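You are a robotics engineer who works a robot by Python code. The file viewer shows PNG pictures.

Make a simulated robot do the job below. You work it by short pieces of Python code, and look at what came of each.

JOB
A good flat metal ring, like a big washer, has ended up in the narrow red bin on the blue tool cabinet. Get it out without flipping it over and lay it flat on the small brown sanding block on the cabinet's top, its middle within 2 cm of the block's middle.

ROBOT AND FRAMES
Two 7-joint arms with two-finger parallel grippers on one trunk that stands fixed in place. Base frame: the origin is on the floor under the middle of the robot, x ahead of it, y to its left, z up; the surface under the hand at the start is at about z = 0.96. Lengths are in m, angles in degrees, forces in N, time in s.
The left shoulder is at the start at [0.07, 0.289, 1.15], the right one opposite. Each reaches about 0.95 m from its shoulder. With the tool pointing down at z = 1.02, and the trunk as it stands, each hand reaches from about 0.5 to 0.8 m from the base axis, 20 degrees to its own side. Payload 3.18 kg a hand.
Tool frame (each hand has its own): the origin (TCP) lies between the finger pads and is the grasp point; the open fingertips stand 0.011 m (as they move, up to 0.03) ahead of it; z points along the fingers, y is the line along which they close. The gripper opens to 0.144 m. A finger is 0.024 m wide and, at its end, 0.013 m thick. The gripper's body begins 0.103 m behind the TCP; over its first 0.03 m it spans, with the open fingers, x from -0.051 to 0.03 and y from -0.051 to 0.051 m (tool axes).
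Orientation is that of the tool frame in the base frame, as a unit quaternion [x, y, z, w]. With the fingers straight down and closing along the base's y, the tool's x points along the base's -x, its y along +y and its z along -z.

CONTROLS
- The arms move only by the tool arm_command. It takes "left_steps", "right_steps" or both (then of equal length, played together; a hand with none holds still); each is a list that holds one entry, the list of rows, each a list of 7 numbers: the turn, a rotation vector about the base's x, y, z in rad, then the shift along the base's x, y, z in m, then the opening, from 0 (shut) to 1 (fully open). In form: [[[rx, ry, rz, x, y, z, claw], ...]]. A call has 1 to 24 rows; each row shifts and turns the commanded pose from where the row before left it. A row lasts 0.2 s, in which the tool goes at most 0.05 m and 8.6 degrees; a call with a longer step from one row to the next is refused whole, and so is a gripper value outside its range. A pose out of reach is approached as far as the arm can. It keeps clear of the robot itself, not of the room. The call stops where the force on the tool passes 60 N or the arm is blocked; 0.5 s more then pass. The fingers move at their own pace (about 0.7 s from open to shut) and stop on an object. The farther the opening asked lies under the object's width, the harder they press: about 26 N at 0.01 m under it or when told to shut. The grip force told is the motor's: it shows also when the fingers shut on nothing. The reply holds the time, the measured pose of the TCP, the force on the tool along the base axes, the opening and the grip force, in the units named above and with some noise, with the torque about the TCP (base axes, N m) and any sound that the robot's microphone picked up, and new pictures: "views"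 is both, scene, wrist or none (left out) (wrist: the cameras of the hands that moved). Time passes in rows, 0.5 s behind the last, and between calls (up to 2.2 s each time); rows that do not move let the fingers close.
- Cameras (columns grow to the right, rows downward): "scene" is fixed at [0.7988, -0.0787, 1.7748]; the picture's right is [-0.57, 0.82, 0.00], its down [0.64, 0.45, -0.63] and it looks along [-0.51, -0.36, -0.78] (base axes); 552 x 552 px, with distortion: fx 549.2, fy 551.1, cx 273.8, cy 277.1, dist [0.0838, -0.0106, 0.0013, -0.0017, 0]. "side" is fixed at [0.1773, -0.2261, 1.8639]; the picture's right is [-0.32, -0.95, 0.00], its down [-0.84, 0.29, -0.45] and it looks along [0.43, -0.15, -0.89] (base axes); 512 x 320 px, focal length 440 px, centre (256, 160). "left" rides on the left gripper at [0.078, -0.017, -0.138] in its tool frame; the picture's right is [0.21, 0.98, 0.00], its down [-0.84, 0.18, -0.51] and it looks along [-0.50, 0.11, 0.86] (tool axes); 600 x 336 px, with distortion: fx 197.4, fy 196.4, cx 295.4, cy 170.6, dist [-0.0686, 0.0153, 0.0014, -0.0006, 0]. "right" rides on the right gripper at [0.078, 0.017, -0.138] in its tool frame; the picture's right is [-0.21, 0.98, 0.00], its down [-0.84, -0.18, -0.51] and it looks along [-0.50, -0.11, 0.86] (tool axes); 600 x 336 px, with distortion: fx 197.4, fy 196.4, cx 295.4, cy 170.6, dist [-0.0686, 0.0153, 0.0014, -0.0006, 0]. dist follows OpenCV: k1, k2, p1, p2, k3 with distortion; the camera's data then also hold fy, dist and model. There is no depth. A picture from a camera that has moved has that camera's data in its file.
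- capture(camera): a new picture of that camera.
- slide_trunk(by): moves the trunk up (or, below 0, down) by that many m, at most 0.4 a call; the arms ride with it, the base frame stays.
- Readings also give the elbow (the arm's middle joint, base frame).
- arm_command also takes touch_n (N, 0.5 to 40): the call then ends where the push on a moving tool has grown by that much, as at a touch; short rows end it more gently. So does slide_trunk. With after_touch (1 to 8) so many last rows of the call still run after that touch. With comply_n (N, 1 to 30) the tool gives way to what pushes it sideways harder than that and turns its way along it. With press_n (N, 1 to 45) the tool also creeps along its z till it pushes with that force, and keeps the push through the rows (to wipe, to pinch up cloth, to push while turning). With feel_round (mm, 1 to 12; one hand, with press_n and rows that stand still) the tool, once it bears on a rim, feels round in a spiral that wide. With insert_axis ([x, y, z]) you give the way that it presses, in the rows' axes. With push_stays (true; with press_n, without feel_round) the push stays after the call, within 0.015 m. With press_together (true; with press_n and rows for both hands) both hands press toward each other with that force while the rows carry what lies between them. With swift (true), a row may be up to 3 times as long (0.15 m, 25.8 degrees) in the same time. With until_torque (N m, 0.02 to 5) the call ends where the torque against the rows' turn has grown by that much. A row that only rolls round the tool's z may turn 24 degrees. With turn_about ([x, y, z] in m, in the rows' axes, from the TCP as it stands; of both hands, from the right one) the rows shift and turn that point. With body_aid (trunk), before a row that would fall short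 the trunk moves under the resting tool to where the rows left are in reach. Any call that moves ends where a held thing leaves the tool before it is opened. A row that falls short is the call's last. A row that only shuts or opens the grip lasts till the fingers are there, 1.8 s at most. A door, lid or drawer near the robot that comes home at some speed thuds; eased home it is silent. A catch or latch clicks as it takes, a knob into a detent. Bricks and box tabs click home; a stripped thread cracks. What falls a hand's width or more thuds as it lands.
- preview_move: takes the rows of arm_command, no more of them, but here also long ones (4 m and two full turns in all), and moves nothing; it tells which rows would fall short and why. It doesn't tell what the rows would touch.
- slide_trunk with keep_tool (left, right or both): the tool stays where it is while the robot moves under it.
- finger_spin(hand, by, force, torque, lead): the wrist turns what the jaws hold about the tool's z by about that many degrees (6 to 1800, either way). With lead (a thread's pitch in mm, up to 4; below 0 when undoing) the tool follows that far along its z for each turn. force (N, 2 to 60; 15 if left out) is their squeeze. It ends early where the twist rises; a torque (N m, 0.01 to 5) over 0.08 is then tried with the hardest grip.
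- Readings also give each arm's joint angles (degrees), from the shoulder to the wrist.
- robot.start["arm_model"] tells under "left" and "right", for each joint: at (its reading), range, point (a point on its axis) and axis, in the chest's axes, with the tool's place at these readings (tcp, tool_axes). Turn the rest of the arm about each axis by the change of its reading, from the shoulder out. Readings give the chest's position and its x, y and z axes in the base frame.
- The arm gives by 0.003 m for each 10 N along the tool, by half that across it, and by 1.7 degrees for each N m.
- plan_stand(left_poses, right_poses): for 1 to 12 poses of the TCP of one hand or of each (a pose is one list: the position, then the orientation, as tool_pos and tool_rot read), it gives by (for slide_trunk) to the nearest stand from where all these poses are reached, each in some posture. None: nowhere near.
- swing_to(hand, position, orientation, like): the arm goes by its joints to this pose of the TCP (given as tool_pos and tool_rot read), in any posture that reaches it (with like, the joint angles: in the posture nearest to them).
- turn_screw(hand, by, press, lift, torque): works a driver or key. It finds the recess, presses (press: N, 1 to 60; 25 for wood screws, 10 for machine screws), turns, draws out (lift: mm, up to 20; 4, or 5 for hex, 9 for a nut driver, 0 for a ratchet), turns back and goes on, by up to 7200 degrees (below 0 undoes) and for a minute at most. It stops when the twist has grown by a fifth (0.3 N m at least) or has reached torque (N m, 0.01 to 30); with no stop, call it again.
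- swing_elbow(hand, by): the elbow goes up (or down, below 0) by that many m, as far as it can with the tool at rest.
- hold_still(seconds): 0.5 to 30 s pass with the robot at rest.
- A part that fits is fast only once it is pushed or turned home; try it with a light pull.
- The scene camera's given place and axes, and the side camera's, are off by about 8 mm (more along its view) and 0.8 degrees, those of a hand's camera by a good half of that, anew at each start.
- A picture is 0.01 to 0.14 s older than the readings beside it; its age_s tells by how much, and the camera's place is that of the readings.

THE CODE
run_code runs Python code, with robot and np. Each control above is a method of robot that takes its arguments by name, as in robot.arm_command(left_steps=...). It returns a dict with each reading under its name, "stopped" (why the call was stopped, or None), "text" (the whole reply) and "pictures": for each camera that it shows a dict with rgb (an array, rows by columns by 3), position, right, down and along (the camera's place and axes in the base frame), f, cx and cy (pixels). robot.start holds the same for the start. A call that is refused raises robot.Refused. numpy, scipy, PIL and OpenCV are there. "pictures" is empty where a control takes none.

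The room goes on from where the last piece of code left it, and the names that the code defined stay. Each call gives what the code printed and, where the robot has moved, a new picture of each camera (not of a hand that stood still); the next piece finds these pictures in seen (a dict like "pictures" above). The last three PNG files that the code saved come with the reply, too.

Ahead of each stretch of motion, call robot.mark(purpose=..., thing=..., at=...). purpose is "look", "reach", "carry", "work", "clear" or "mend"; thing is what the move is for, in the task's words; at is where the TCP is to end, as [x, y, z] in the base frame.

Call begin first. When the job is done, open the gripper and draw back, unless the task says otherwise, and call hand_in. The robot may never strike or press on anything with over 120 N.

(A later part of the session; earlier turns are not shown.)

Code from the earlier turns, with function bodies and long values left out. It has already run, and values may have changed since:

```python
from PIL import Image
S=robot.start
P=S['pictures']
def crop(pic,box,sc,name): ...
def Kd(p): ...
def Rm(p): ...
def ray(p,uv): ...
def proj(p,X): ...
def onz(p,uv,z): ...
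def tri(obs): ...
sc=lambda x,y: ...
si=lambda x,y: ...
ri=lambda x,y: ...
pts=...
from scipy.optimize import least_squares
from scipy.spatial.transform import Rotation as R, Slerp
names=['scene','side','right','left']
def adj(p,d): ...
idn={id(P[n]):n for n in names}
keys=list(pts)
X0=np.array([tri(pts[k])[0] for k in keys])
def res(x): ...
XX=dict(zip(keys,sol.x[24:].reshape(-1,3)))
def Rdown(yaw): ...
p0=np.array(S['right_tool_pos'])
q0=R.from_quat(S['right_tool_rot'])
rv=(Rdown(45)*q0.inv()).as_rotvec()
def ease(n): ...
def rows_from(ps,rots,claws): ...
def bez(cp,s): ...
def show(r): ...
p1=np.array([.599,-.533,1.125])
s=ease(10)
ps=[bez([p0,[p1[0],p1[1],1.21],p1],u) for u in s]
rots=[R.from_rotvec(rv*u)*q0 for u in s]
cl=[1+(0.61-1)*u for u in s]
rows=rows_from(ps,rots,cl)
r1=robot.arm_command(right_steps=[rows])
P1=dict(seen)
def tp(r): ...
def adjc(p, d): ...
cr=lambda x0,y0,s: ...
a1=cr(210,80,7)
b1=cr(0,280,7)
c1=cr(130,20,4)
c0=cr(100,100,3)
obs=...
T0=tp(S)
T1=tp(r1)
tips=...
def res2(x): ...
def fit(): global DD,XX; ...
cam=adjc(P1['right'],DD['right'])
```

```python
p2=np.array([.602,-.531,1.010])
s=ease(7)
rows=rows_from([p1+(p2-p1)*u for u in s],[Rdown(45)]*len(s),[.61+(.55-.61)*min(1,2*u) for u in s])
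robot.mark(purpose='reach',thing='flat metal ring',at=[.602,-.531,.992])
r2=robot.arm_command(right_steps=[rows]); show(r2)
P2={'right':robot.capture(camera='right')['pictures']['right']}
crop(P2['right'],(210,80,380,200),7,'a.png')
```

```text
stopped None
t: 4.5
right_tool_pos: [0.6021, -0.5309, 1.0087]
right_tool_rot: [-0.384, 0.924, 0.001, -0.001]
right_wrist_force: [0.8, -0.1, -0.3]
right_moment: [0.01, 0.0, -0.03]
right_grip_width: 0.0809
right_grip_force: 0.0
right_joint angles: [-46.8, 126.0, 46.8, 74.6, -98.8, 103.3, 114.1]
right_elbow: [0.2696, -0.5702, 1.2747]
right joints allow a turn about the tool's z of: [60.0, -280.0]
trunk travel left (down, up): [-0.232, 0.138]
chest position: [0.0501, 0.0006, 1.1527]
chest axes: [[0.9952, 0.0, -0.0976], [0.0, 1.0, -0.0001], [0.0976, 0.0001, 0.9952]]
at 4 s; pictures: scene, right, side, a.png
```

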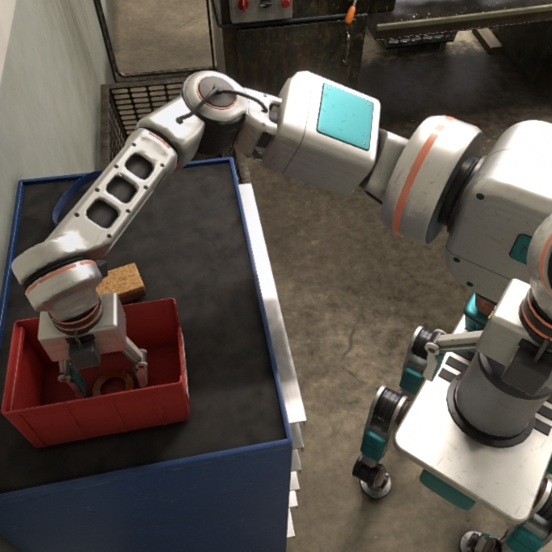

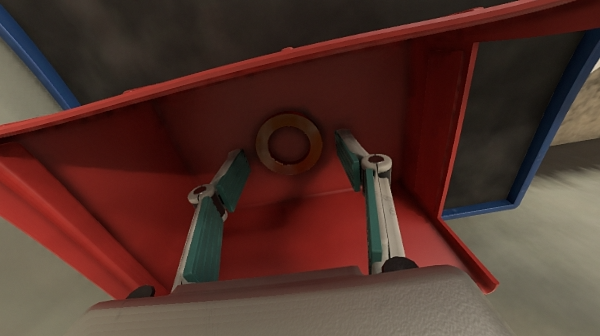

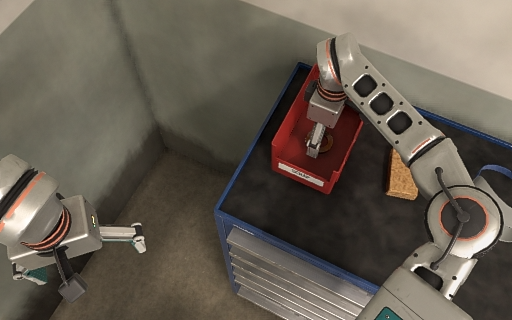

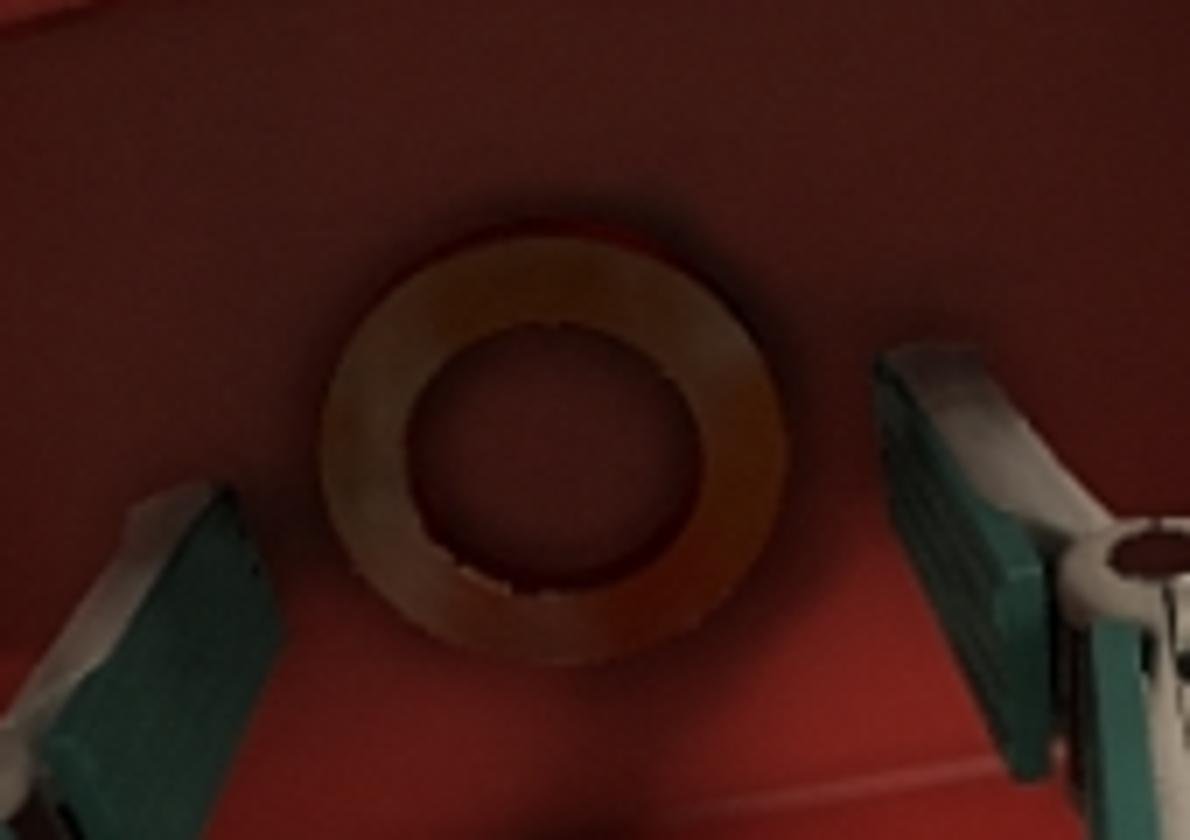

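```python
T2=tp(r2)
tips+=[('right',P2['right'],T2,.0809,1,a1(229,484),1,-1),('right',P2['right'],T2,.0809,1,a1(287,634),-1,-1),
('right',P2['right'],T2,.0809,1,a1(873,358),1,1),('right',P2['right'],T2,.0809,1,a1(890,517),-1,1)]
cam2=adjc(P2['right'],DD['right'])
outer2=[(320,450),(788,445),(553,235),(556,665),(385,293),(725,297),(712,610),(392,608)]
inner2=[(407,450),(704,455),(553,324),(556,594)]
def circ(cam,px,z,f=a1):
    Q=np.array([onz(cam,f(*u),z)[:2] for u in px])
    o=least_squares(lambda c:np.linalg.norm(Q-c[:2],axis=1)-c[2],np.r_[Q.mean(0),.03]); return o.x,np.abs(o.fun).max()
c,_=circ(cam2,outer2,.968)
obs.append(('ring','right',P2['right'],tuple(proj(cam2,[c[0],c[1],.968])[0])))
sol=fit()
cam2=adjc(P2['right'],DD['right']);cam1=adjc(P1['right'],DD['right'])
for z in(.960,.965,.97,.975):
    print(z,circ(cam2,outer2,z),circ(cam2,inner2,z)[0],circ(cam1,[(420,255),(723,255),(571,103),(571,407)],z)[0])
```

```text
18.887985788446116
[[-0.0041  0.0007  0.0091 -0.0005  0.0002 -0.003 ]
 [ 0.0002  0.0021 -0.0056 -0.0023  0.005  -0.0024]
 [ 0.0031  0.0009  0.0075 -0.0068  0.0075 -0.0012]
 [-0.0006  0.0007  0.0002 -0.0005 -0.0014  0.0018]] [0.0257 0.027  0.025  0.0113]
A [ 0.6331 -0.6649  1.0812]
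B [ 0.7354 -0.5617  1.0831]
C [ 0.4693 -0.502   1.0842]
D [ 0.5722 -0.3978  1.0861]
botC [ 0.4721 -0.5011  0.9668]
botD [ 0.5716 -0.4032  0.9585]
ring [ 0.6021 -0.5317  0.9711]
blk1 [ 0.4946 -0.7333  0.9826]
blk2 [ 0.4023 -0.6763  0.9869]
blk3 [ 0.4318 -0.6229  0.9888]
blk4 [ 0.5257 -0.6802  0.9836]
cab_fl [ 0.5136 -0.2528  0.9708]
cab_bl [ 0.8362 -0.5728  0.9656]
cab_br [ 0.3627 -1.056   0.9589]
0.96 (array([ 0.6065, -0.5294,  0.0335]), np.float64(0.0004923796227255944)) [ 0.6063 -0.5293  0.021 ] [ 0.6059 -0.529   0.0331]
0.965 (array([ 0.6046, -0.5305,  0.0325]), np.float64(0.0004787871589277404)) [ 0.6044 -0.5304  0.0204] [ 0.6047 -0.5297  0.0325]
0.97 (array([ 0.6027, -0.5316,  0.0316]), np.float64(0.0004651946951552341)) [ 0.6025 -0.5314  0.0199] [ 0.6035 -0.5304  0.032 ]
0.975 (array([ 0.6008, -0.5327,  0.0307]), np.float64(0.0004516022313093282)) [ 0.6006 -0.5325  0.0193] [ 0.6023 -0.5311  0.0314]
at 4 s; pictures: none, as the robot has not moved
```

```python
rows=[[0,0,0,.0005,-.0002,-.005,.52],[0,0,0,.0005,-.0002,-.005,.52],[0,0,0,0,0,-.003,.52]]+[[0,0,0,0,0,-.0015,.52]]*11
r3=robot.arm_command(right_steps=[rows],touch_n=3); show(r3)
P3={'right':robot.capture(camera='right')['pictures']['right']}
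crop(P3['right'],(210,80,380,200),7,'a.png')
```

```text
stopped stopped in row 9 (right hand): the force on the tool changed by as much as was asked; the commanded pose now lies on the row's line, as far along as the tool got
t: 6.8
right_tool_pos: [0.6027, -0.5314, 0.9927]
right_tool_rot: [-0.384, 0.924, 0.001, -0.001]
right_wrist_force: [0.4, -1.0, 1.5]
right_moment: [-0.01, -0.02, 0.02]
right_grip_width: 0.0747
right_grip_force: 0.3
right_joint angles: [-49.2, 125.0, 48.6, 75.4, -99.9, 101.9, 115.4]
right_elbow: [0.2717, -0.5729, 1.2639]
right joints allow a turn about the tool's z of: [60.0, -280.0]
trunk travel left (down, up): [-0.232, 0.138]
chest position: [0.0501, 0.0005, 1.1525]
chest axes: [[0.9952, 0.0, -0.0979], [0.0, 1.0, 0.0], [0.0979, 0.0, 0.9952]]
stopped in row 9 (right hand): the force on the tool changed by as much as was asked; the commanded pose now lies on the row's line, as far along as the tool got
at 7 s; pictures: scene, right, side, a.png
```

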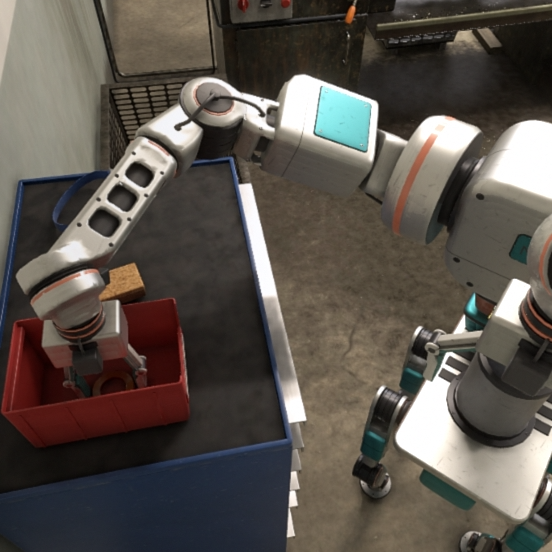

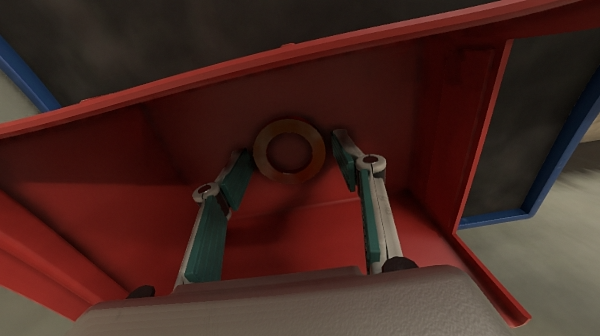

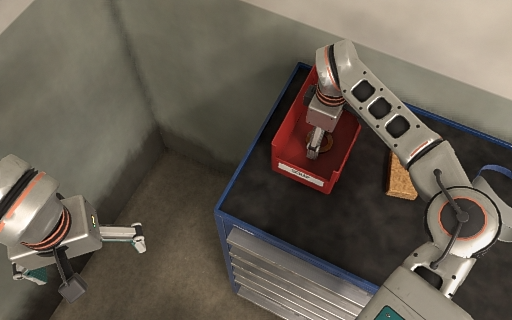

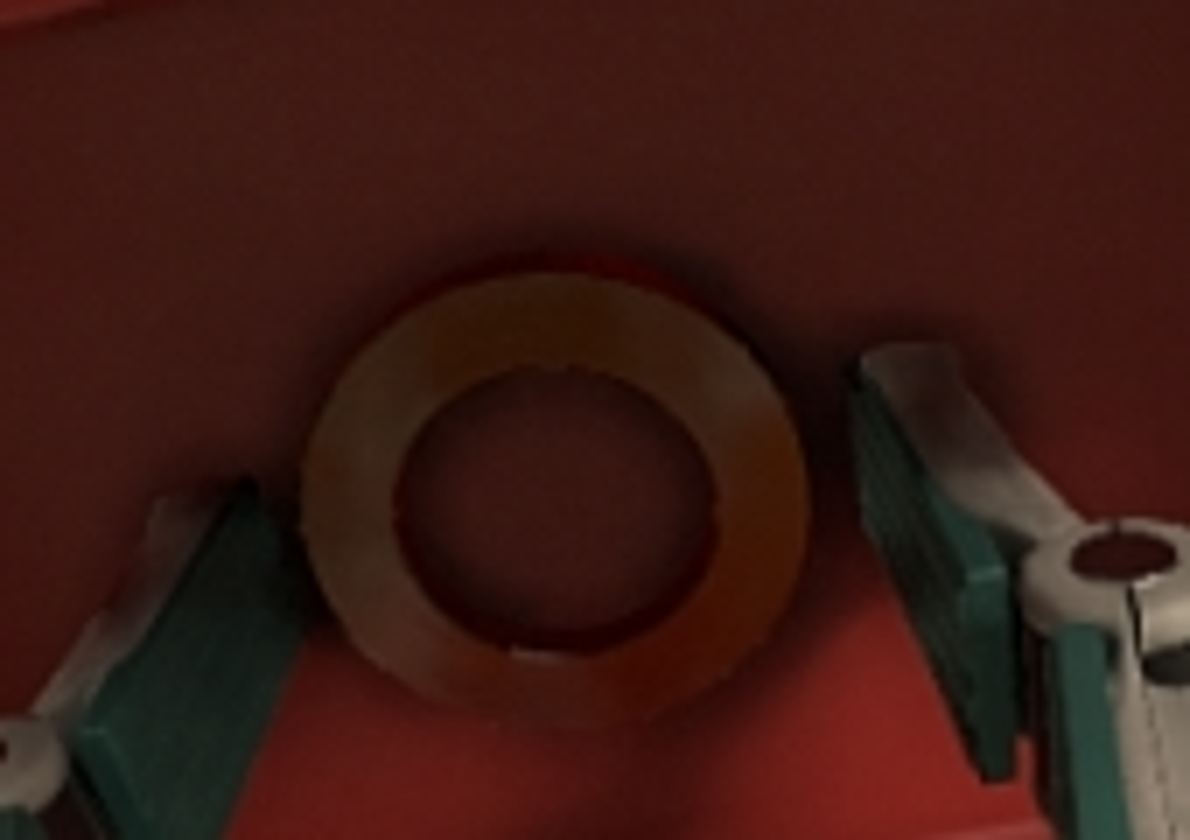

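```python
rows=[[0,0,0,0.0003,-0.0002,.0016,.48],[0,0,0,0,0,0,.42],[0,0,0,0,0,0,.35],[0,0,0,0,0,0,.35],[0,0,0,0,0,0,.35]]
r4=robot.arm_command(right_steps=[rows]); show(r4)
P4={'right':robot.capture(camera='right')['pictures']['right']}
crop(P4['right'],(210,80,380,200),7,'a.png')
```

```text
stopped None
t: 8.2
right_tool_pos: [0.6027, -0.5314, 0.9936]
right_tool_rot: [-0.382, 0.924, 0.0, 0.0]
right_wrist_force: [-0.1, 0.4, -0.1]
right_mean force: [-0.19, -0.01, 0.32]
right_moment: [-0.03, -0.03, -0.01]
right_grip_width: 0.0638
right_grip_force: 25.6
right_joint angles: [-49.2, 125.2, 48.5, 75.2, -99.9, 101.9, 115.4]
right_elbow: [0.2712, -0.5737, 1.2647]
right joints allow a turn about the tool's z of: [60.0, -280.0]
trunk travel left (down, up): [-0.232, 0.138]
chest position: [0.0501, 0.0005, 1.1525]
chest axes: [[0.9952, 0.0, -0.0979], [0.0, 1.0, 0.0], [0.0979, 0.0, 0.9952]]
at 8 s; pictures: scene, right, side, a.png
```

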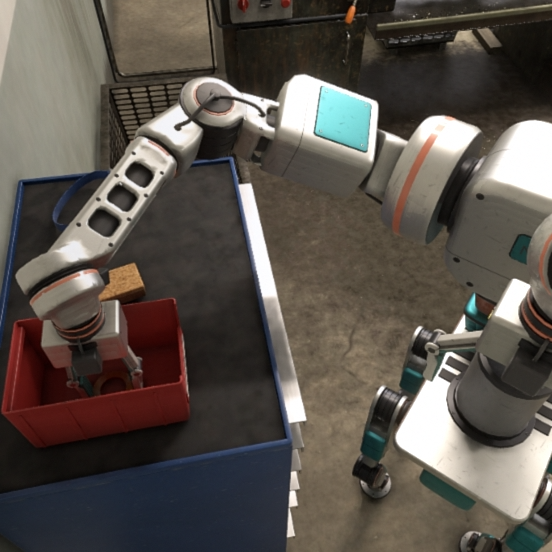

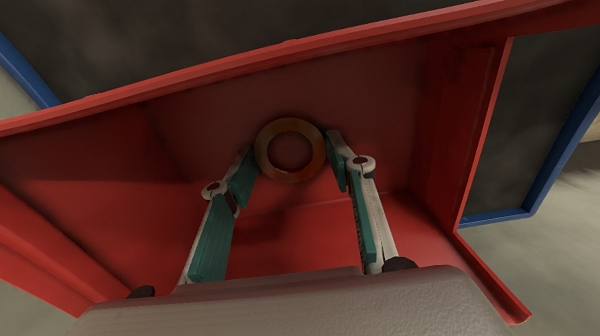

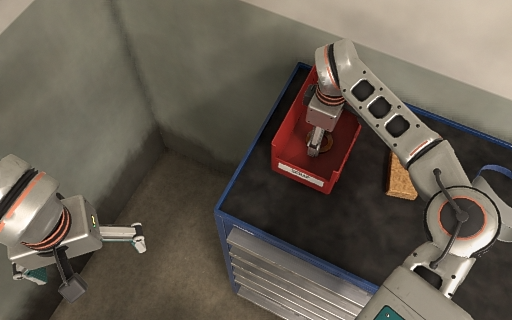

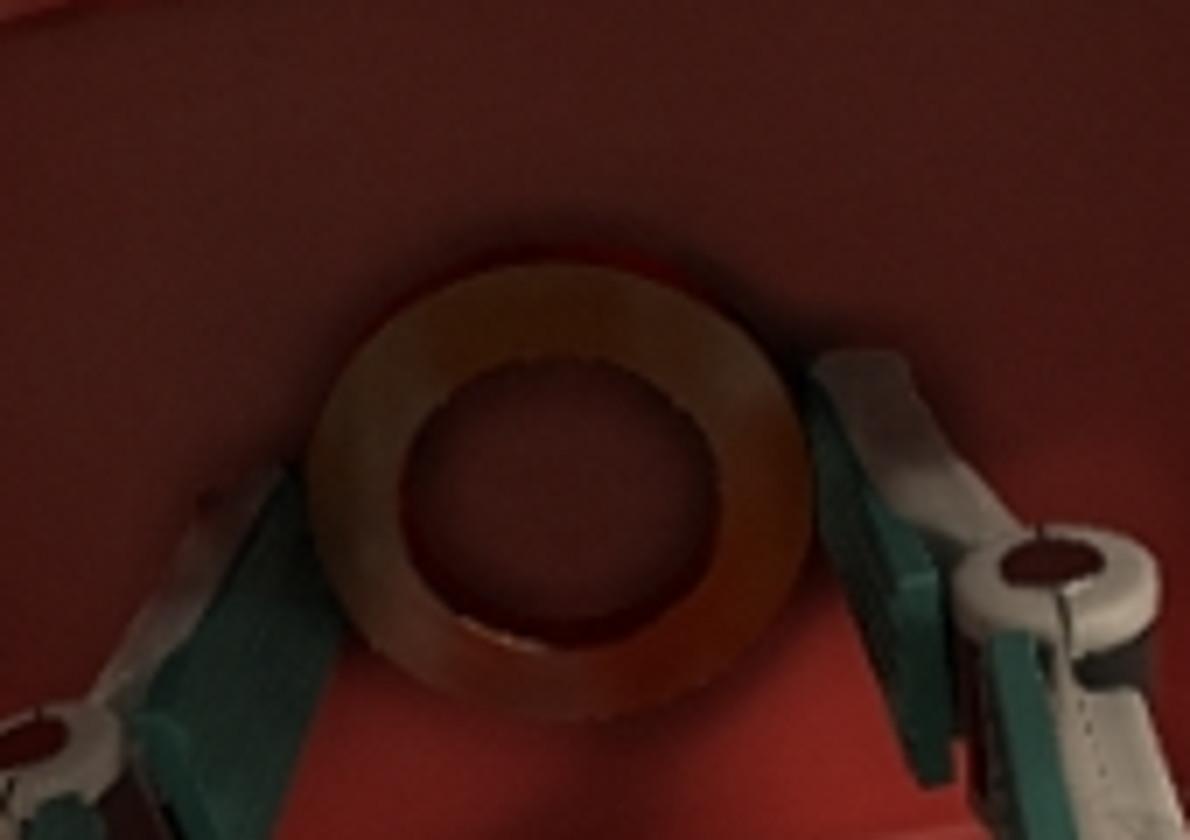

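```python
from scipy.interpolate import BSpline
blk=np.mean([XX['blk%d'%i] for i in(1,2,3,4)],0); print(blk)
p4=np.array(r4['right_tool_pos']); p5=np.array([blk[0],blk[1],1.048])
cp=np.array([p4,[p4[0],p4[1],1.08],[p4[0],p4[1],1.16],list(p4[:2]*.4+p5[:2]*.6)+[1.16],[p5[0],p5[1],1.13],p5])
sp=BSpline([0,0,0,0,1/3,2/3,1,1,1,1],cp,3)
D=sp(np.linspace(0,1,600)); L=np.r_[0,np.cumsum(np.linalg.norm(np.diff(D,axis=0),axis=1))]
s=ease(21)
ps=[np.array([np.interp(u*L[-1],L,D[:,k]) for k in range(3)]) for u in s]
for p in ps: print(round(np.linalg.norm(p[:2]-p4[:2]),3),round(p[2]-.029-1.086,3),end=' | ')
lat=np.linalg.norm(D[:,:2]-p4[:2],axis=1); m=(lat>.025)&(lat<.12)
clear=(D[m,2]-.029-1.086).min(); print('\nclear',clear)
rows=rows_from(ps,[Rdown(45)]*len(ps),[.35]*len(ps))
pv=robot.preview_move(right_steps=[rows])['text']; print(pv)
if clear>.018 and 'every row' in pv:
    robot.mark(purpose='carry',thing='flat metal ring',at=[float(blk[0]),float(blk[1]),1.016])
    r5=robot.arm_command(right_steps=[rows]); show(r5)
    P5={c:robot.capture(camera=c)['pictures'][c] for c in('right','scene','side')}
    crop(P5['right'],(210,80,380,200),7,'a.png')
    crop(P5['scene'],(40,220,180,330),7,'b.png')
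```

```text
[ 0.4636 -0.6782  0.9855]
0.0 -0.121 | 0.0 -0.119 | 0.0 -0.111 | 0.0 -0.099 | 0.0 -0.083 | 0.0 -0.064 | 0.001 -0.041 | 0.003 -0.017 | 0.01 0.009 | 0.027 0.03 | 0.053 0.04 | 0.082 0.042 | 0.11 0.039 | 0.138 0.034 | 0.162 0.024 | 0.181 0.009 | 0.193 -0.01 | 0.199 -0.029 | 0.201 -0.045 | 0.202 -0.057 | 0.202 -0.064 | 0.202 -0.067 | 
clear 0.029259495426985582
every row is in reach
stopped None
t: 13.0
right_tool_pos: [0.4649, -0.6769, 1.0491]
right_tool_rot: [-0.382, 0.924, 0.001, 0.0]
right_wrist_force: [0.2, -0.2, -1.3]
right_moment: [0.0, 0.02, -0.01]
right_grip_width: 0.0638
right_grip_force: 25.4
right_joint angles: [-14.1, 105.6, 26.4, 81.0, -118.0, 121.4, 91.3]
right_elbow: [0.1366, -0.6356, 1.2475]
right joints allow a turn about the tool's z of: [80.0, -260.0]
trunk travel left (down, up): [-0.232, 0.138]
chest position: [0.0501, 0.0004, 1.1528]
chest axes: [[0.9952, 0.0, -0.0974], [0.0, 1.0, 0.0001], [0.0974, -0.0001, 0.9952]]
at 13 s; pictures: scene, right, side, a.png, b.png
```

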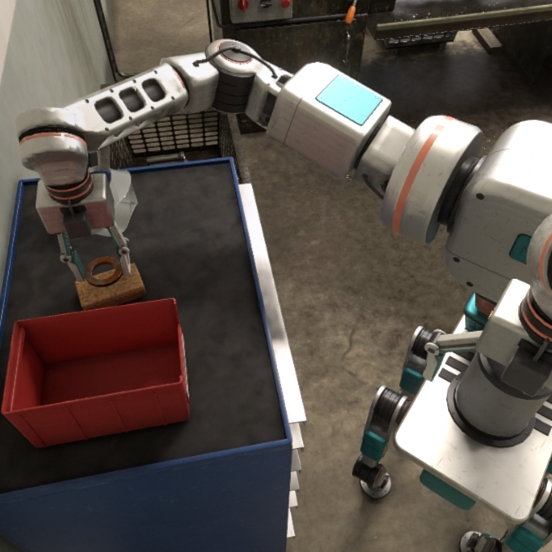

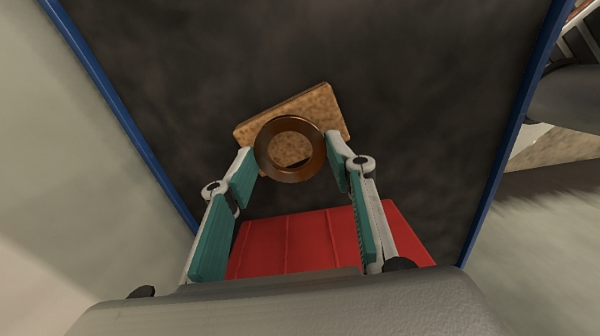

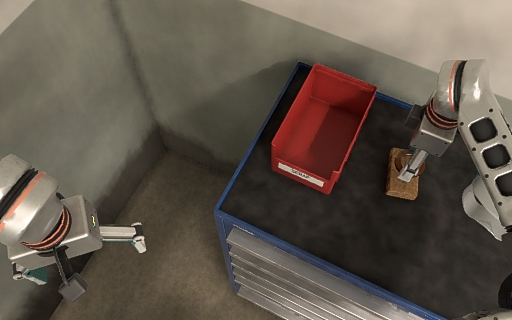

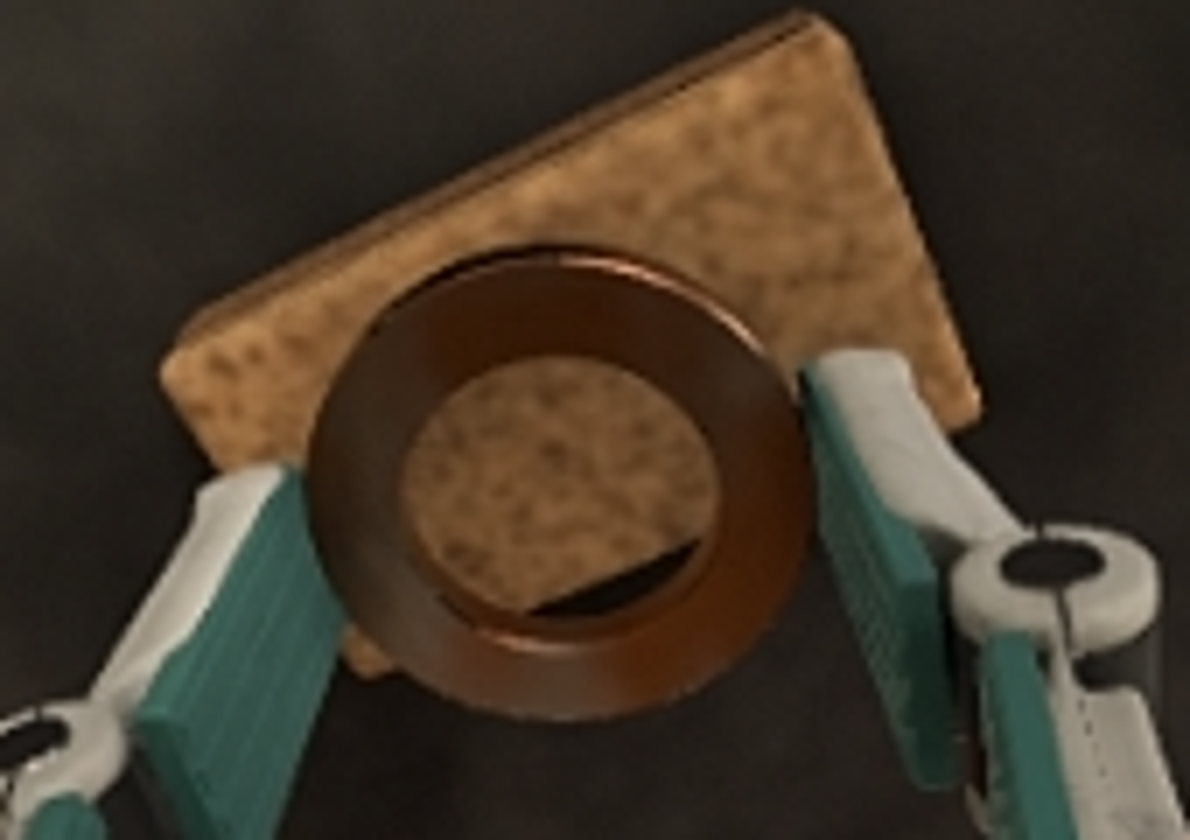

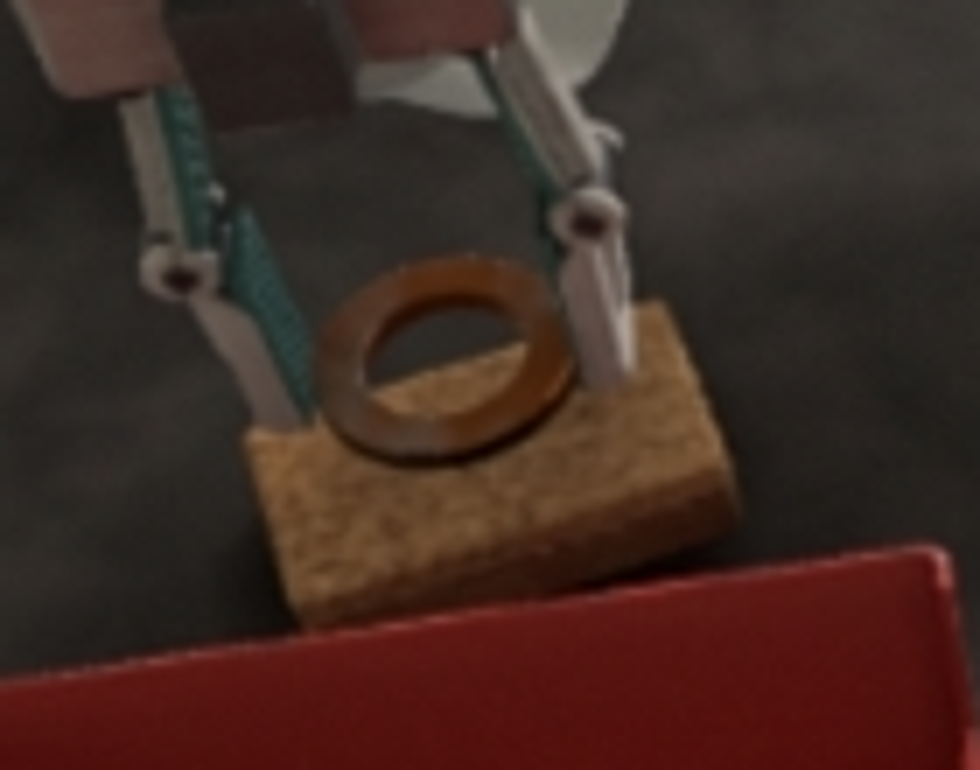

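```python
cam5=adjc(P5['right'],DD['right'])
bp={'blk1':(155,366),'blk2':(832,14),'blk3':(987,421),'blk4':(358,686)}
cs=[]
for k,u in bp.items():
    X,e=tri([(cam5,a1(*u))]+[(adjc(p,DD[idn[id(p)]]),uv) for p,uv in pts[k]]); print(k,X,e); cs.append(X)
print(np.mean(cs,0))
for z in(.985,.99,.995):
    Q=np.array([onz(cam5,a1(*u),z) for u in bp.values()]); print(z,Q.mean(0),np.linalg.norm(Q-np.roll(Q,1,0),axis=1))
print('ring',circ(cam5,[(306,490),(814,480),(558,262),(565,720)],1.0491-.0225))
```

```text
blk1 [ 0.4946 -0.7328  0.9833] [array([-0.1, -0.4]), array([ 0.2, -0. ]), array([-0.2, -0.2]), array([-0.1, -0. ])]
blk2 [ 0.4017 -0.6773  0.9855] [array([-0.6,  2. ]), array([-0.3, -0.1]), array([-0.1,  0.4]), array([-0.5, -0.5])]
blk3 [ 0.432  -0.6232  0.9879] [array([ 0.6, -0.2]), array([0.2, 0.5]), array([ 0.4, -0.4]), array([-0. , -0.2])]
blk4 [ 0.5259 -0.6796  0.9849] [array([ 1. , -1.2]), array([ 0.1, -0.1]), array([-0. , -0.7]), array([0.1, 0.2])]
[ 0.4636 -0.6782  0.9854]
0.985 [ 0.4638 -0.6781  0.985 ] [0.0626 0.1087 0.0646 0.1111]
0.99 [ 0.4621 -0.679   0.99  ] [0.061  0.106  0.0629 0.1083]
0.995 [ 0.4605 -0.68    0.995 ] [0.0594 0.1032 0.0613 0.1055]
ring (array([ 0.4644, -0.6785,  0.0314]), np.float64(5.0071871999908535e-05))
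at 13 s; pictures: none, as the robot has not moved
```

```python
rows=[[0,0,0,-.0002,0,-.005,.35]]*4+[[0,0,0,0,0,-.004,.35],[0,0,0,0,0,-.003,.35]]+[[0,0,0,0,0,-.0015,.35]]*10
r6=robot.arm_command(right_steps=[rows],touch_n=3); show(r6)
P6={c:robot.capture(camera=c)['pictures'][c] for c in('right','scene','side')}
crop(P6['right'],(210,80,380,200),7,'a.png')
crop(P6['scene'],(40,220,180,330),7,'b.png')
```

```text
stopped stopped in row 11 (right hand): the force on the tool changed by as much as was asked; the commanded pose now lies on the row's line, as far along as the tool got
t: 15.6
right_tool_pos: [0.4639, -0.6779, 1.0185]
right_tool_rot: [-0.382, 0.924, 0.0, 0.0]
right_wrist_force: [1.3, 0.3, 0.0]
right_moment: [0.0, -0.05, -0.01]
right_grip_width: 0.0638
right_grip_force: 25.6
right_joint angles: [-15.4, 103.2, 25.9, 82.9, -118.0, 117.9, 94.0]
right_elbow: [0.1277, -0.6387, 1.2288]
right joints allow a turn about the tool's z of: [80.0, -270.0]
trunk travel left (down, up): [-0.232, 0.137]
chest position: [0.05, 0.0005, 1.1528]
chest axes: [[0.9952, 0.0, -0.0974], [0.0, 1.0, 0.0], [0.0974, 0.0, 0.9952]]
stopped in row 11 (right hand): the force on the tool changed by as much as was asked; the commanded pose now lies on the row's line, as far along as the tool got
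at 16 s; pictures: scene, right, side, a.png, b.png
```

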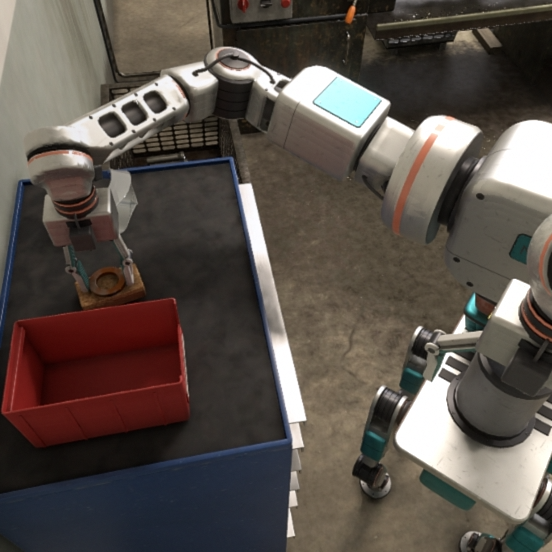

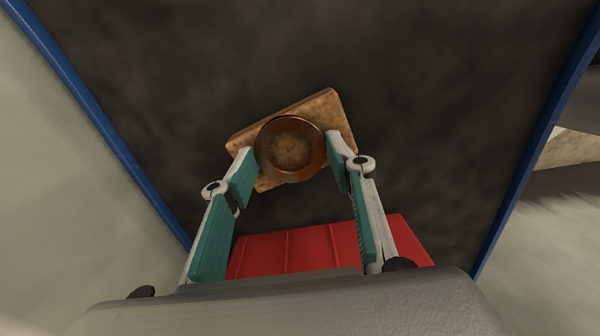

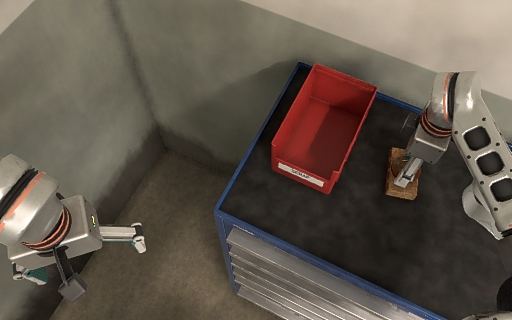

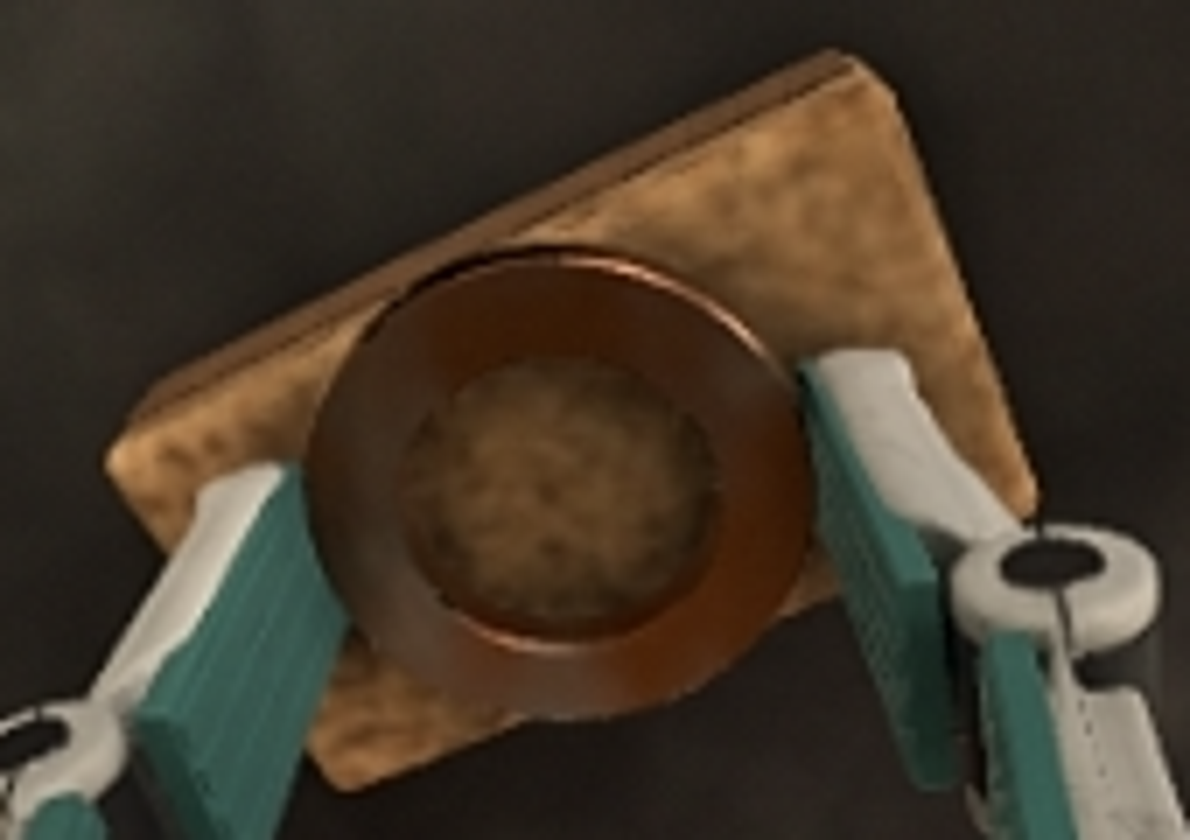

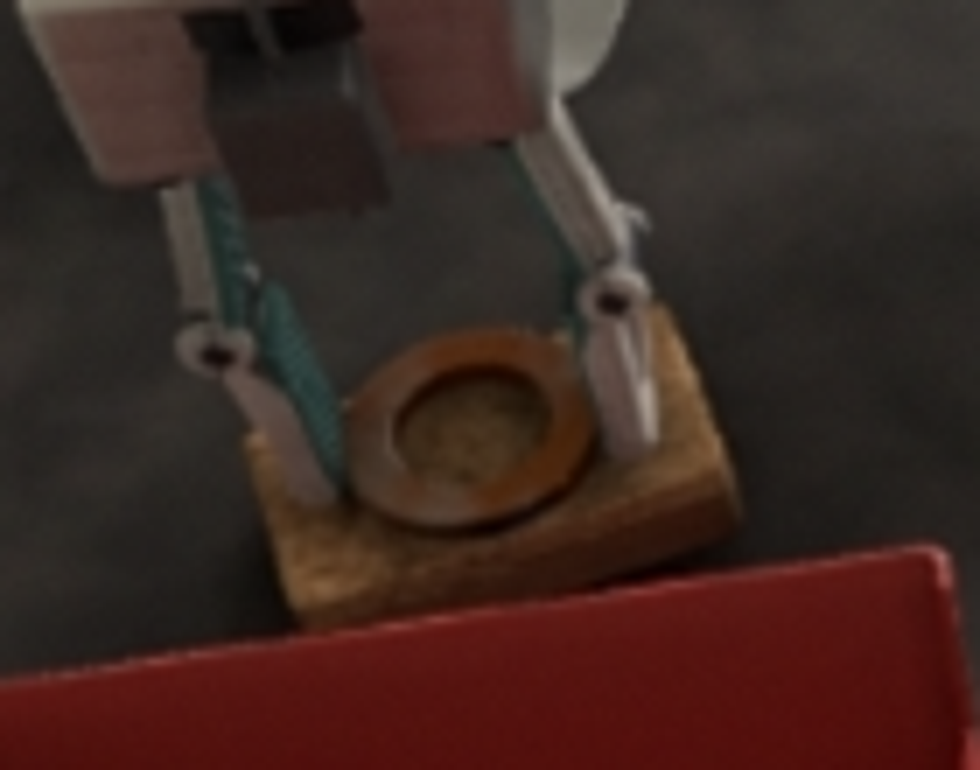

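```python
p6=np.array(r6['right_tool_pos'])
s=ease(8)
rows=[[0,0,0,0,0,0,.46],[0,0,0,0,0,0,.53],[0,0,0,0,0,0,.6]]+rows_from([p6+np.array([0,0,.17])*u for u in s],[Rdown(45)]*len(s),[.62+.38*u for u in s])
robot.mark(purpose='clear',thing='flat metal ring',at=[float(p6[0]),float(p6[1]),float(p6[2]+.17)])
r7=robot.arm_command(right_steps=[rows]); show(r7)
P7={c:robot.capture(camera=c)['pictures'][c] for c in('right','scene','side')}
crop(P7['right'],(210,55,380,175),7,'a.png')
crop(P7['scene'],(40,220,180,330),7,'b.png')
Image.fromarray(np.hstack([P['scene']['rgb'][140:480,:300],P7['scene']['rgb'][140:480,:300]])).resize((1200,680),Image.BICUBIC).save('c.png')
```

```text
stopped None
t: 18.6
right_tool_pos: [0.4626, -0.6782, 1.188]
right_tool_rot: [-0.382, 0.924, -0.002, -0.001]
right_wrist_force: [0.0, 0.1, -0.7]
right_moment: [0.02, -0.02, -0.01]
right_grip_width: 0.1419
right_grip_force: 0.0
right_joint angles: [-10.7, 121.4, 23.2, 65.4, -113.6, 134.1, 75.1]
right_elbow: [0.1571, -0.5932, 1.3349]
right joints allow a turn about the tool's z of: [110.0, -250.0]
trunk travel left (down, up): [-0.232, 0.137]
chest position: [0.0499, 0.0006, 1.1527]
chest axes: [[0.9954, 0.0, -0.0958], [0.0, 1.0, 0.0], [0.0958, 0.0, 0.9954]]
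at 19 s; pictures: scene, right, side, a.png, b.png, c.png
```

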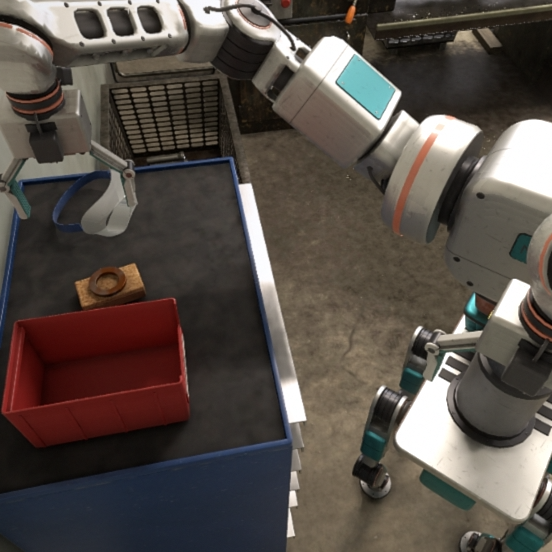

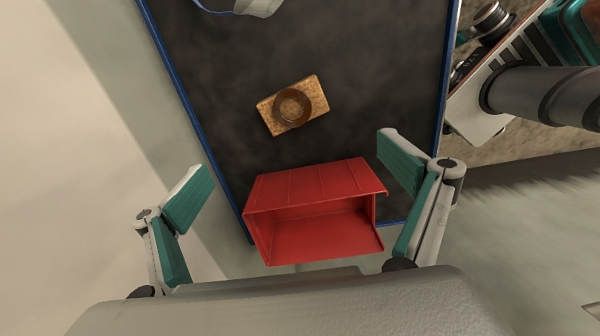

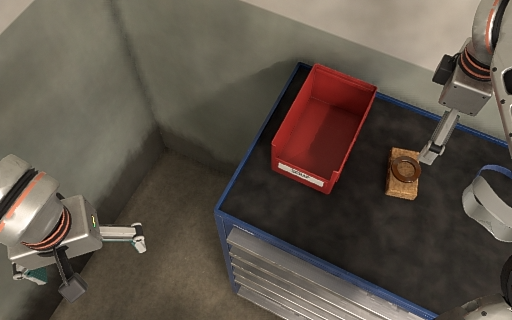

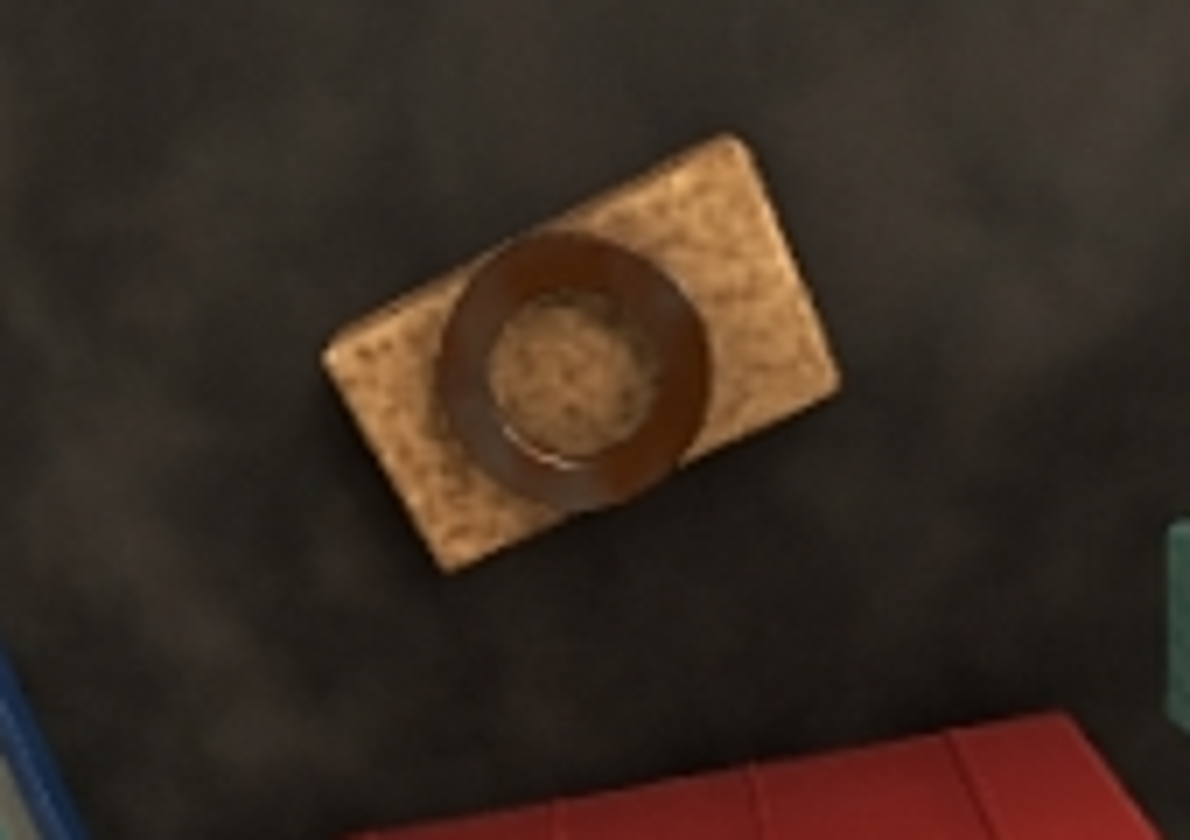

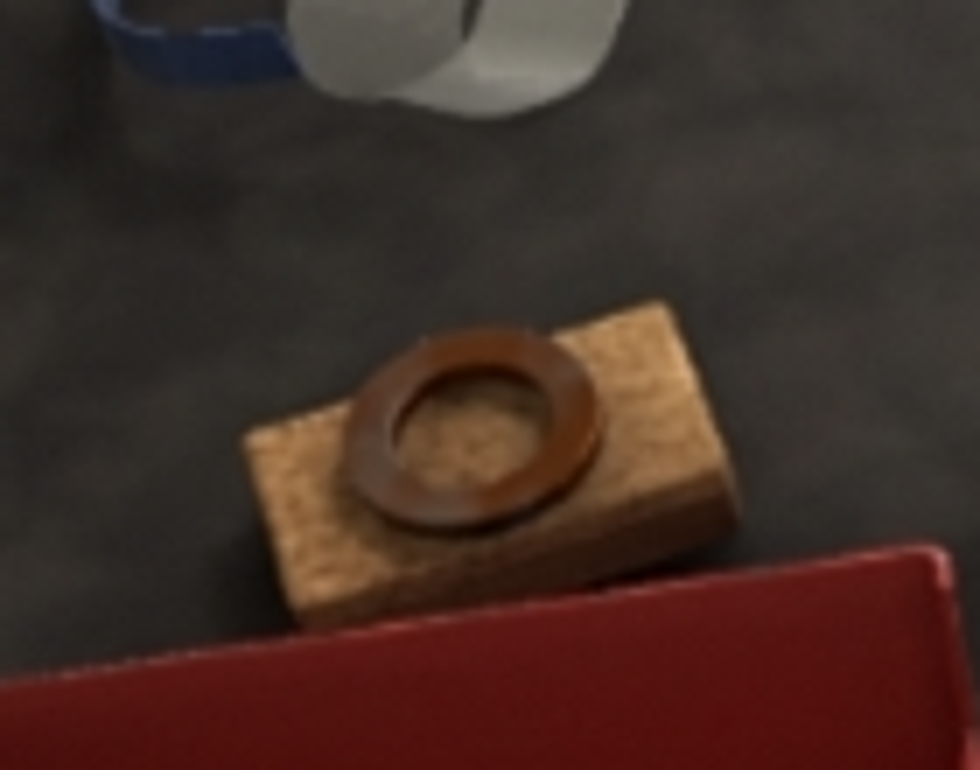

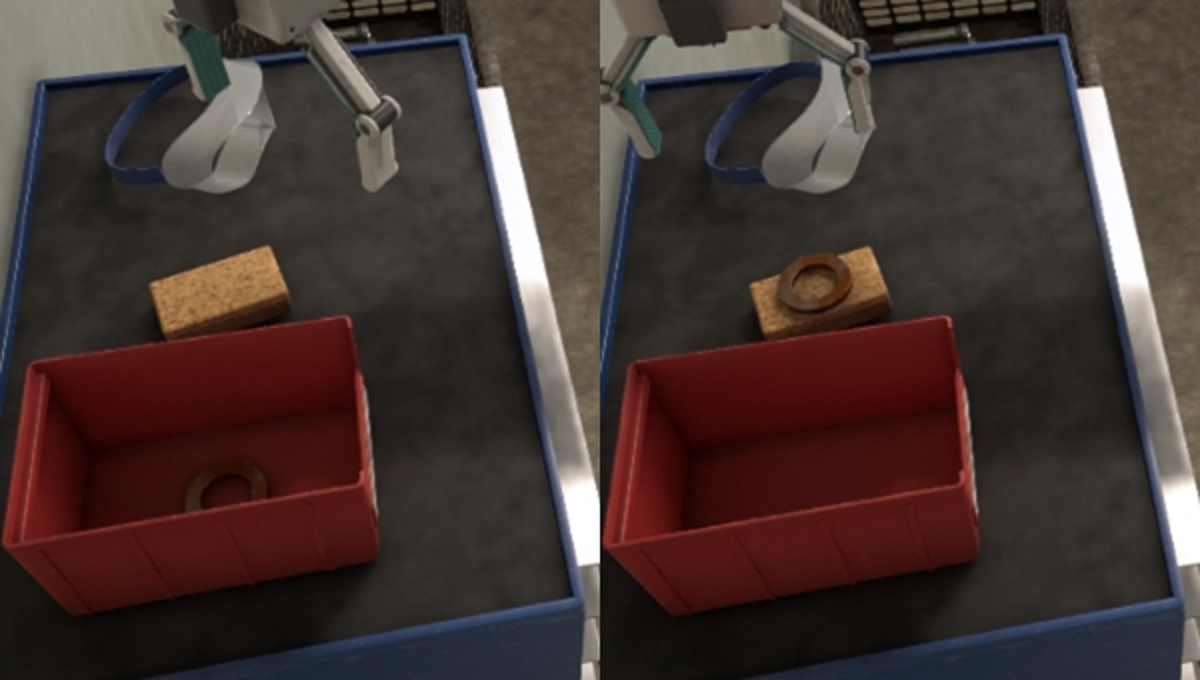

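```python
cam7=adjc(P7['right'],DD['right']); f7=cr(210,55,7)
B=np.mean([onz(cam7,f7(*u),.989) for u in[(319,354),(742,134),(843,388),(447,578)]],0)
c,_=circ(cam7,[(437,372),(712,370),(573,233),(575,510)],.996,f7)
print(B,c,np.linalg.norm(B[:2]-c[:2]))
```

```text
[ 0.4631 -0.6758  0.989 ] [ 0.4642 -0.6774  0.0318] 0.0019255559806951284
at 19 s; pictures: none, as the robot has not moved
```

Request:
hand_in()

```text
Handed in.
```

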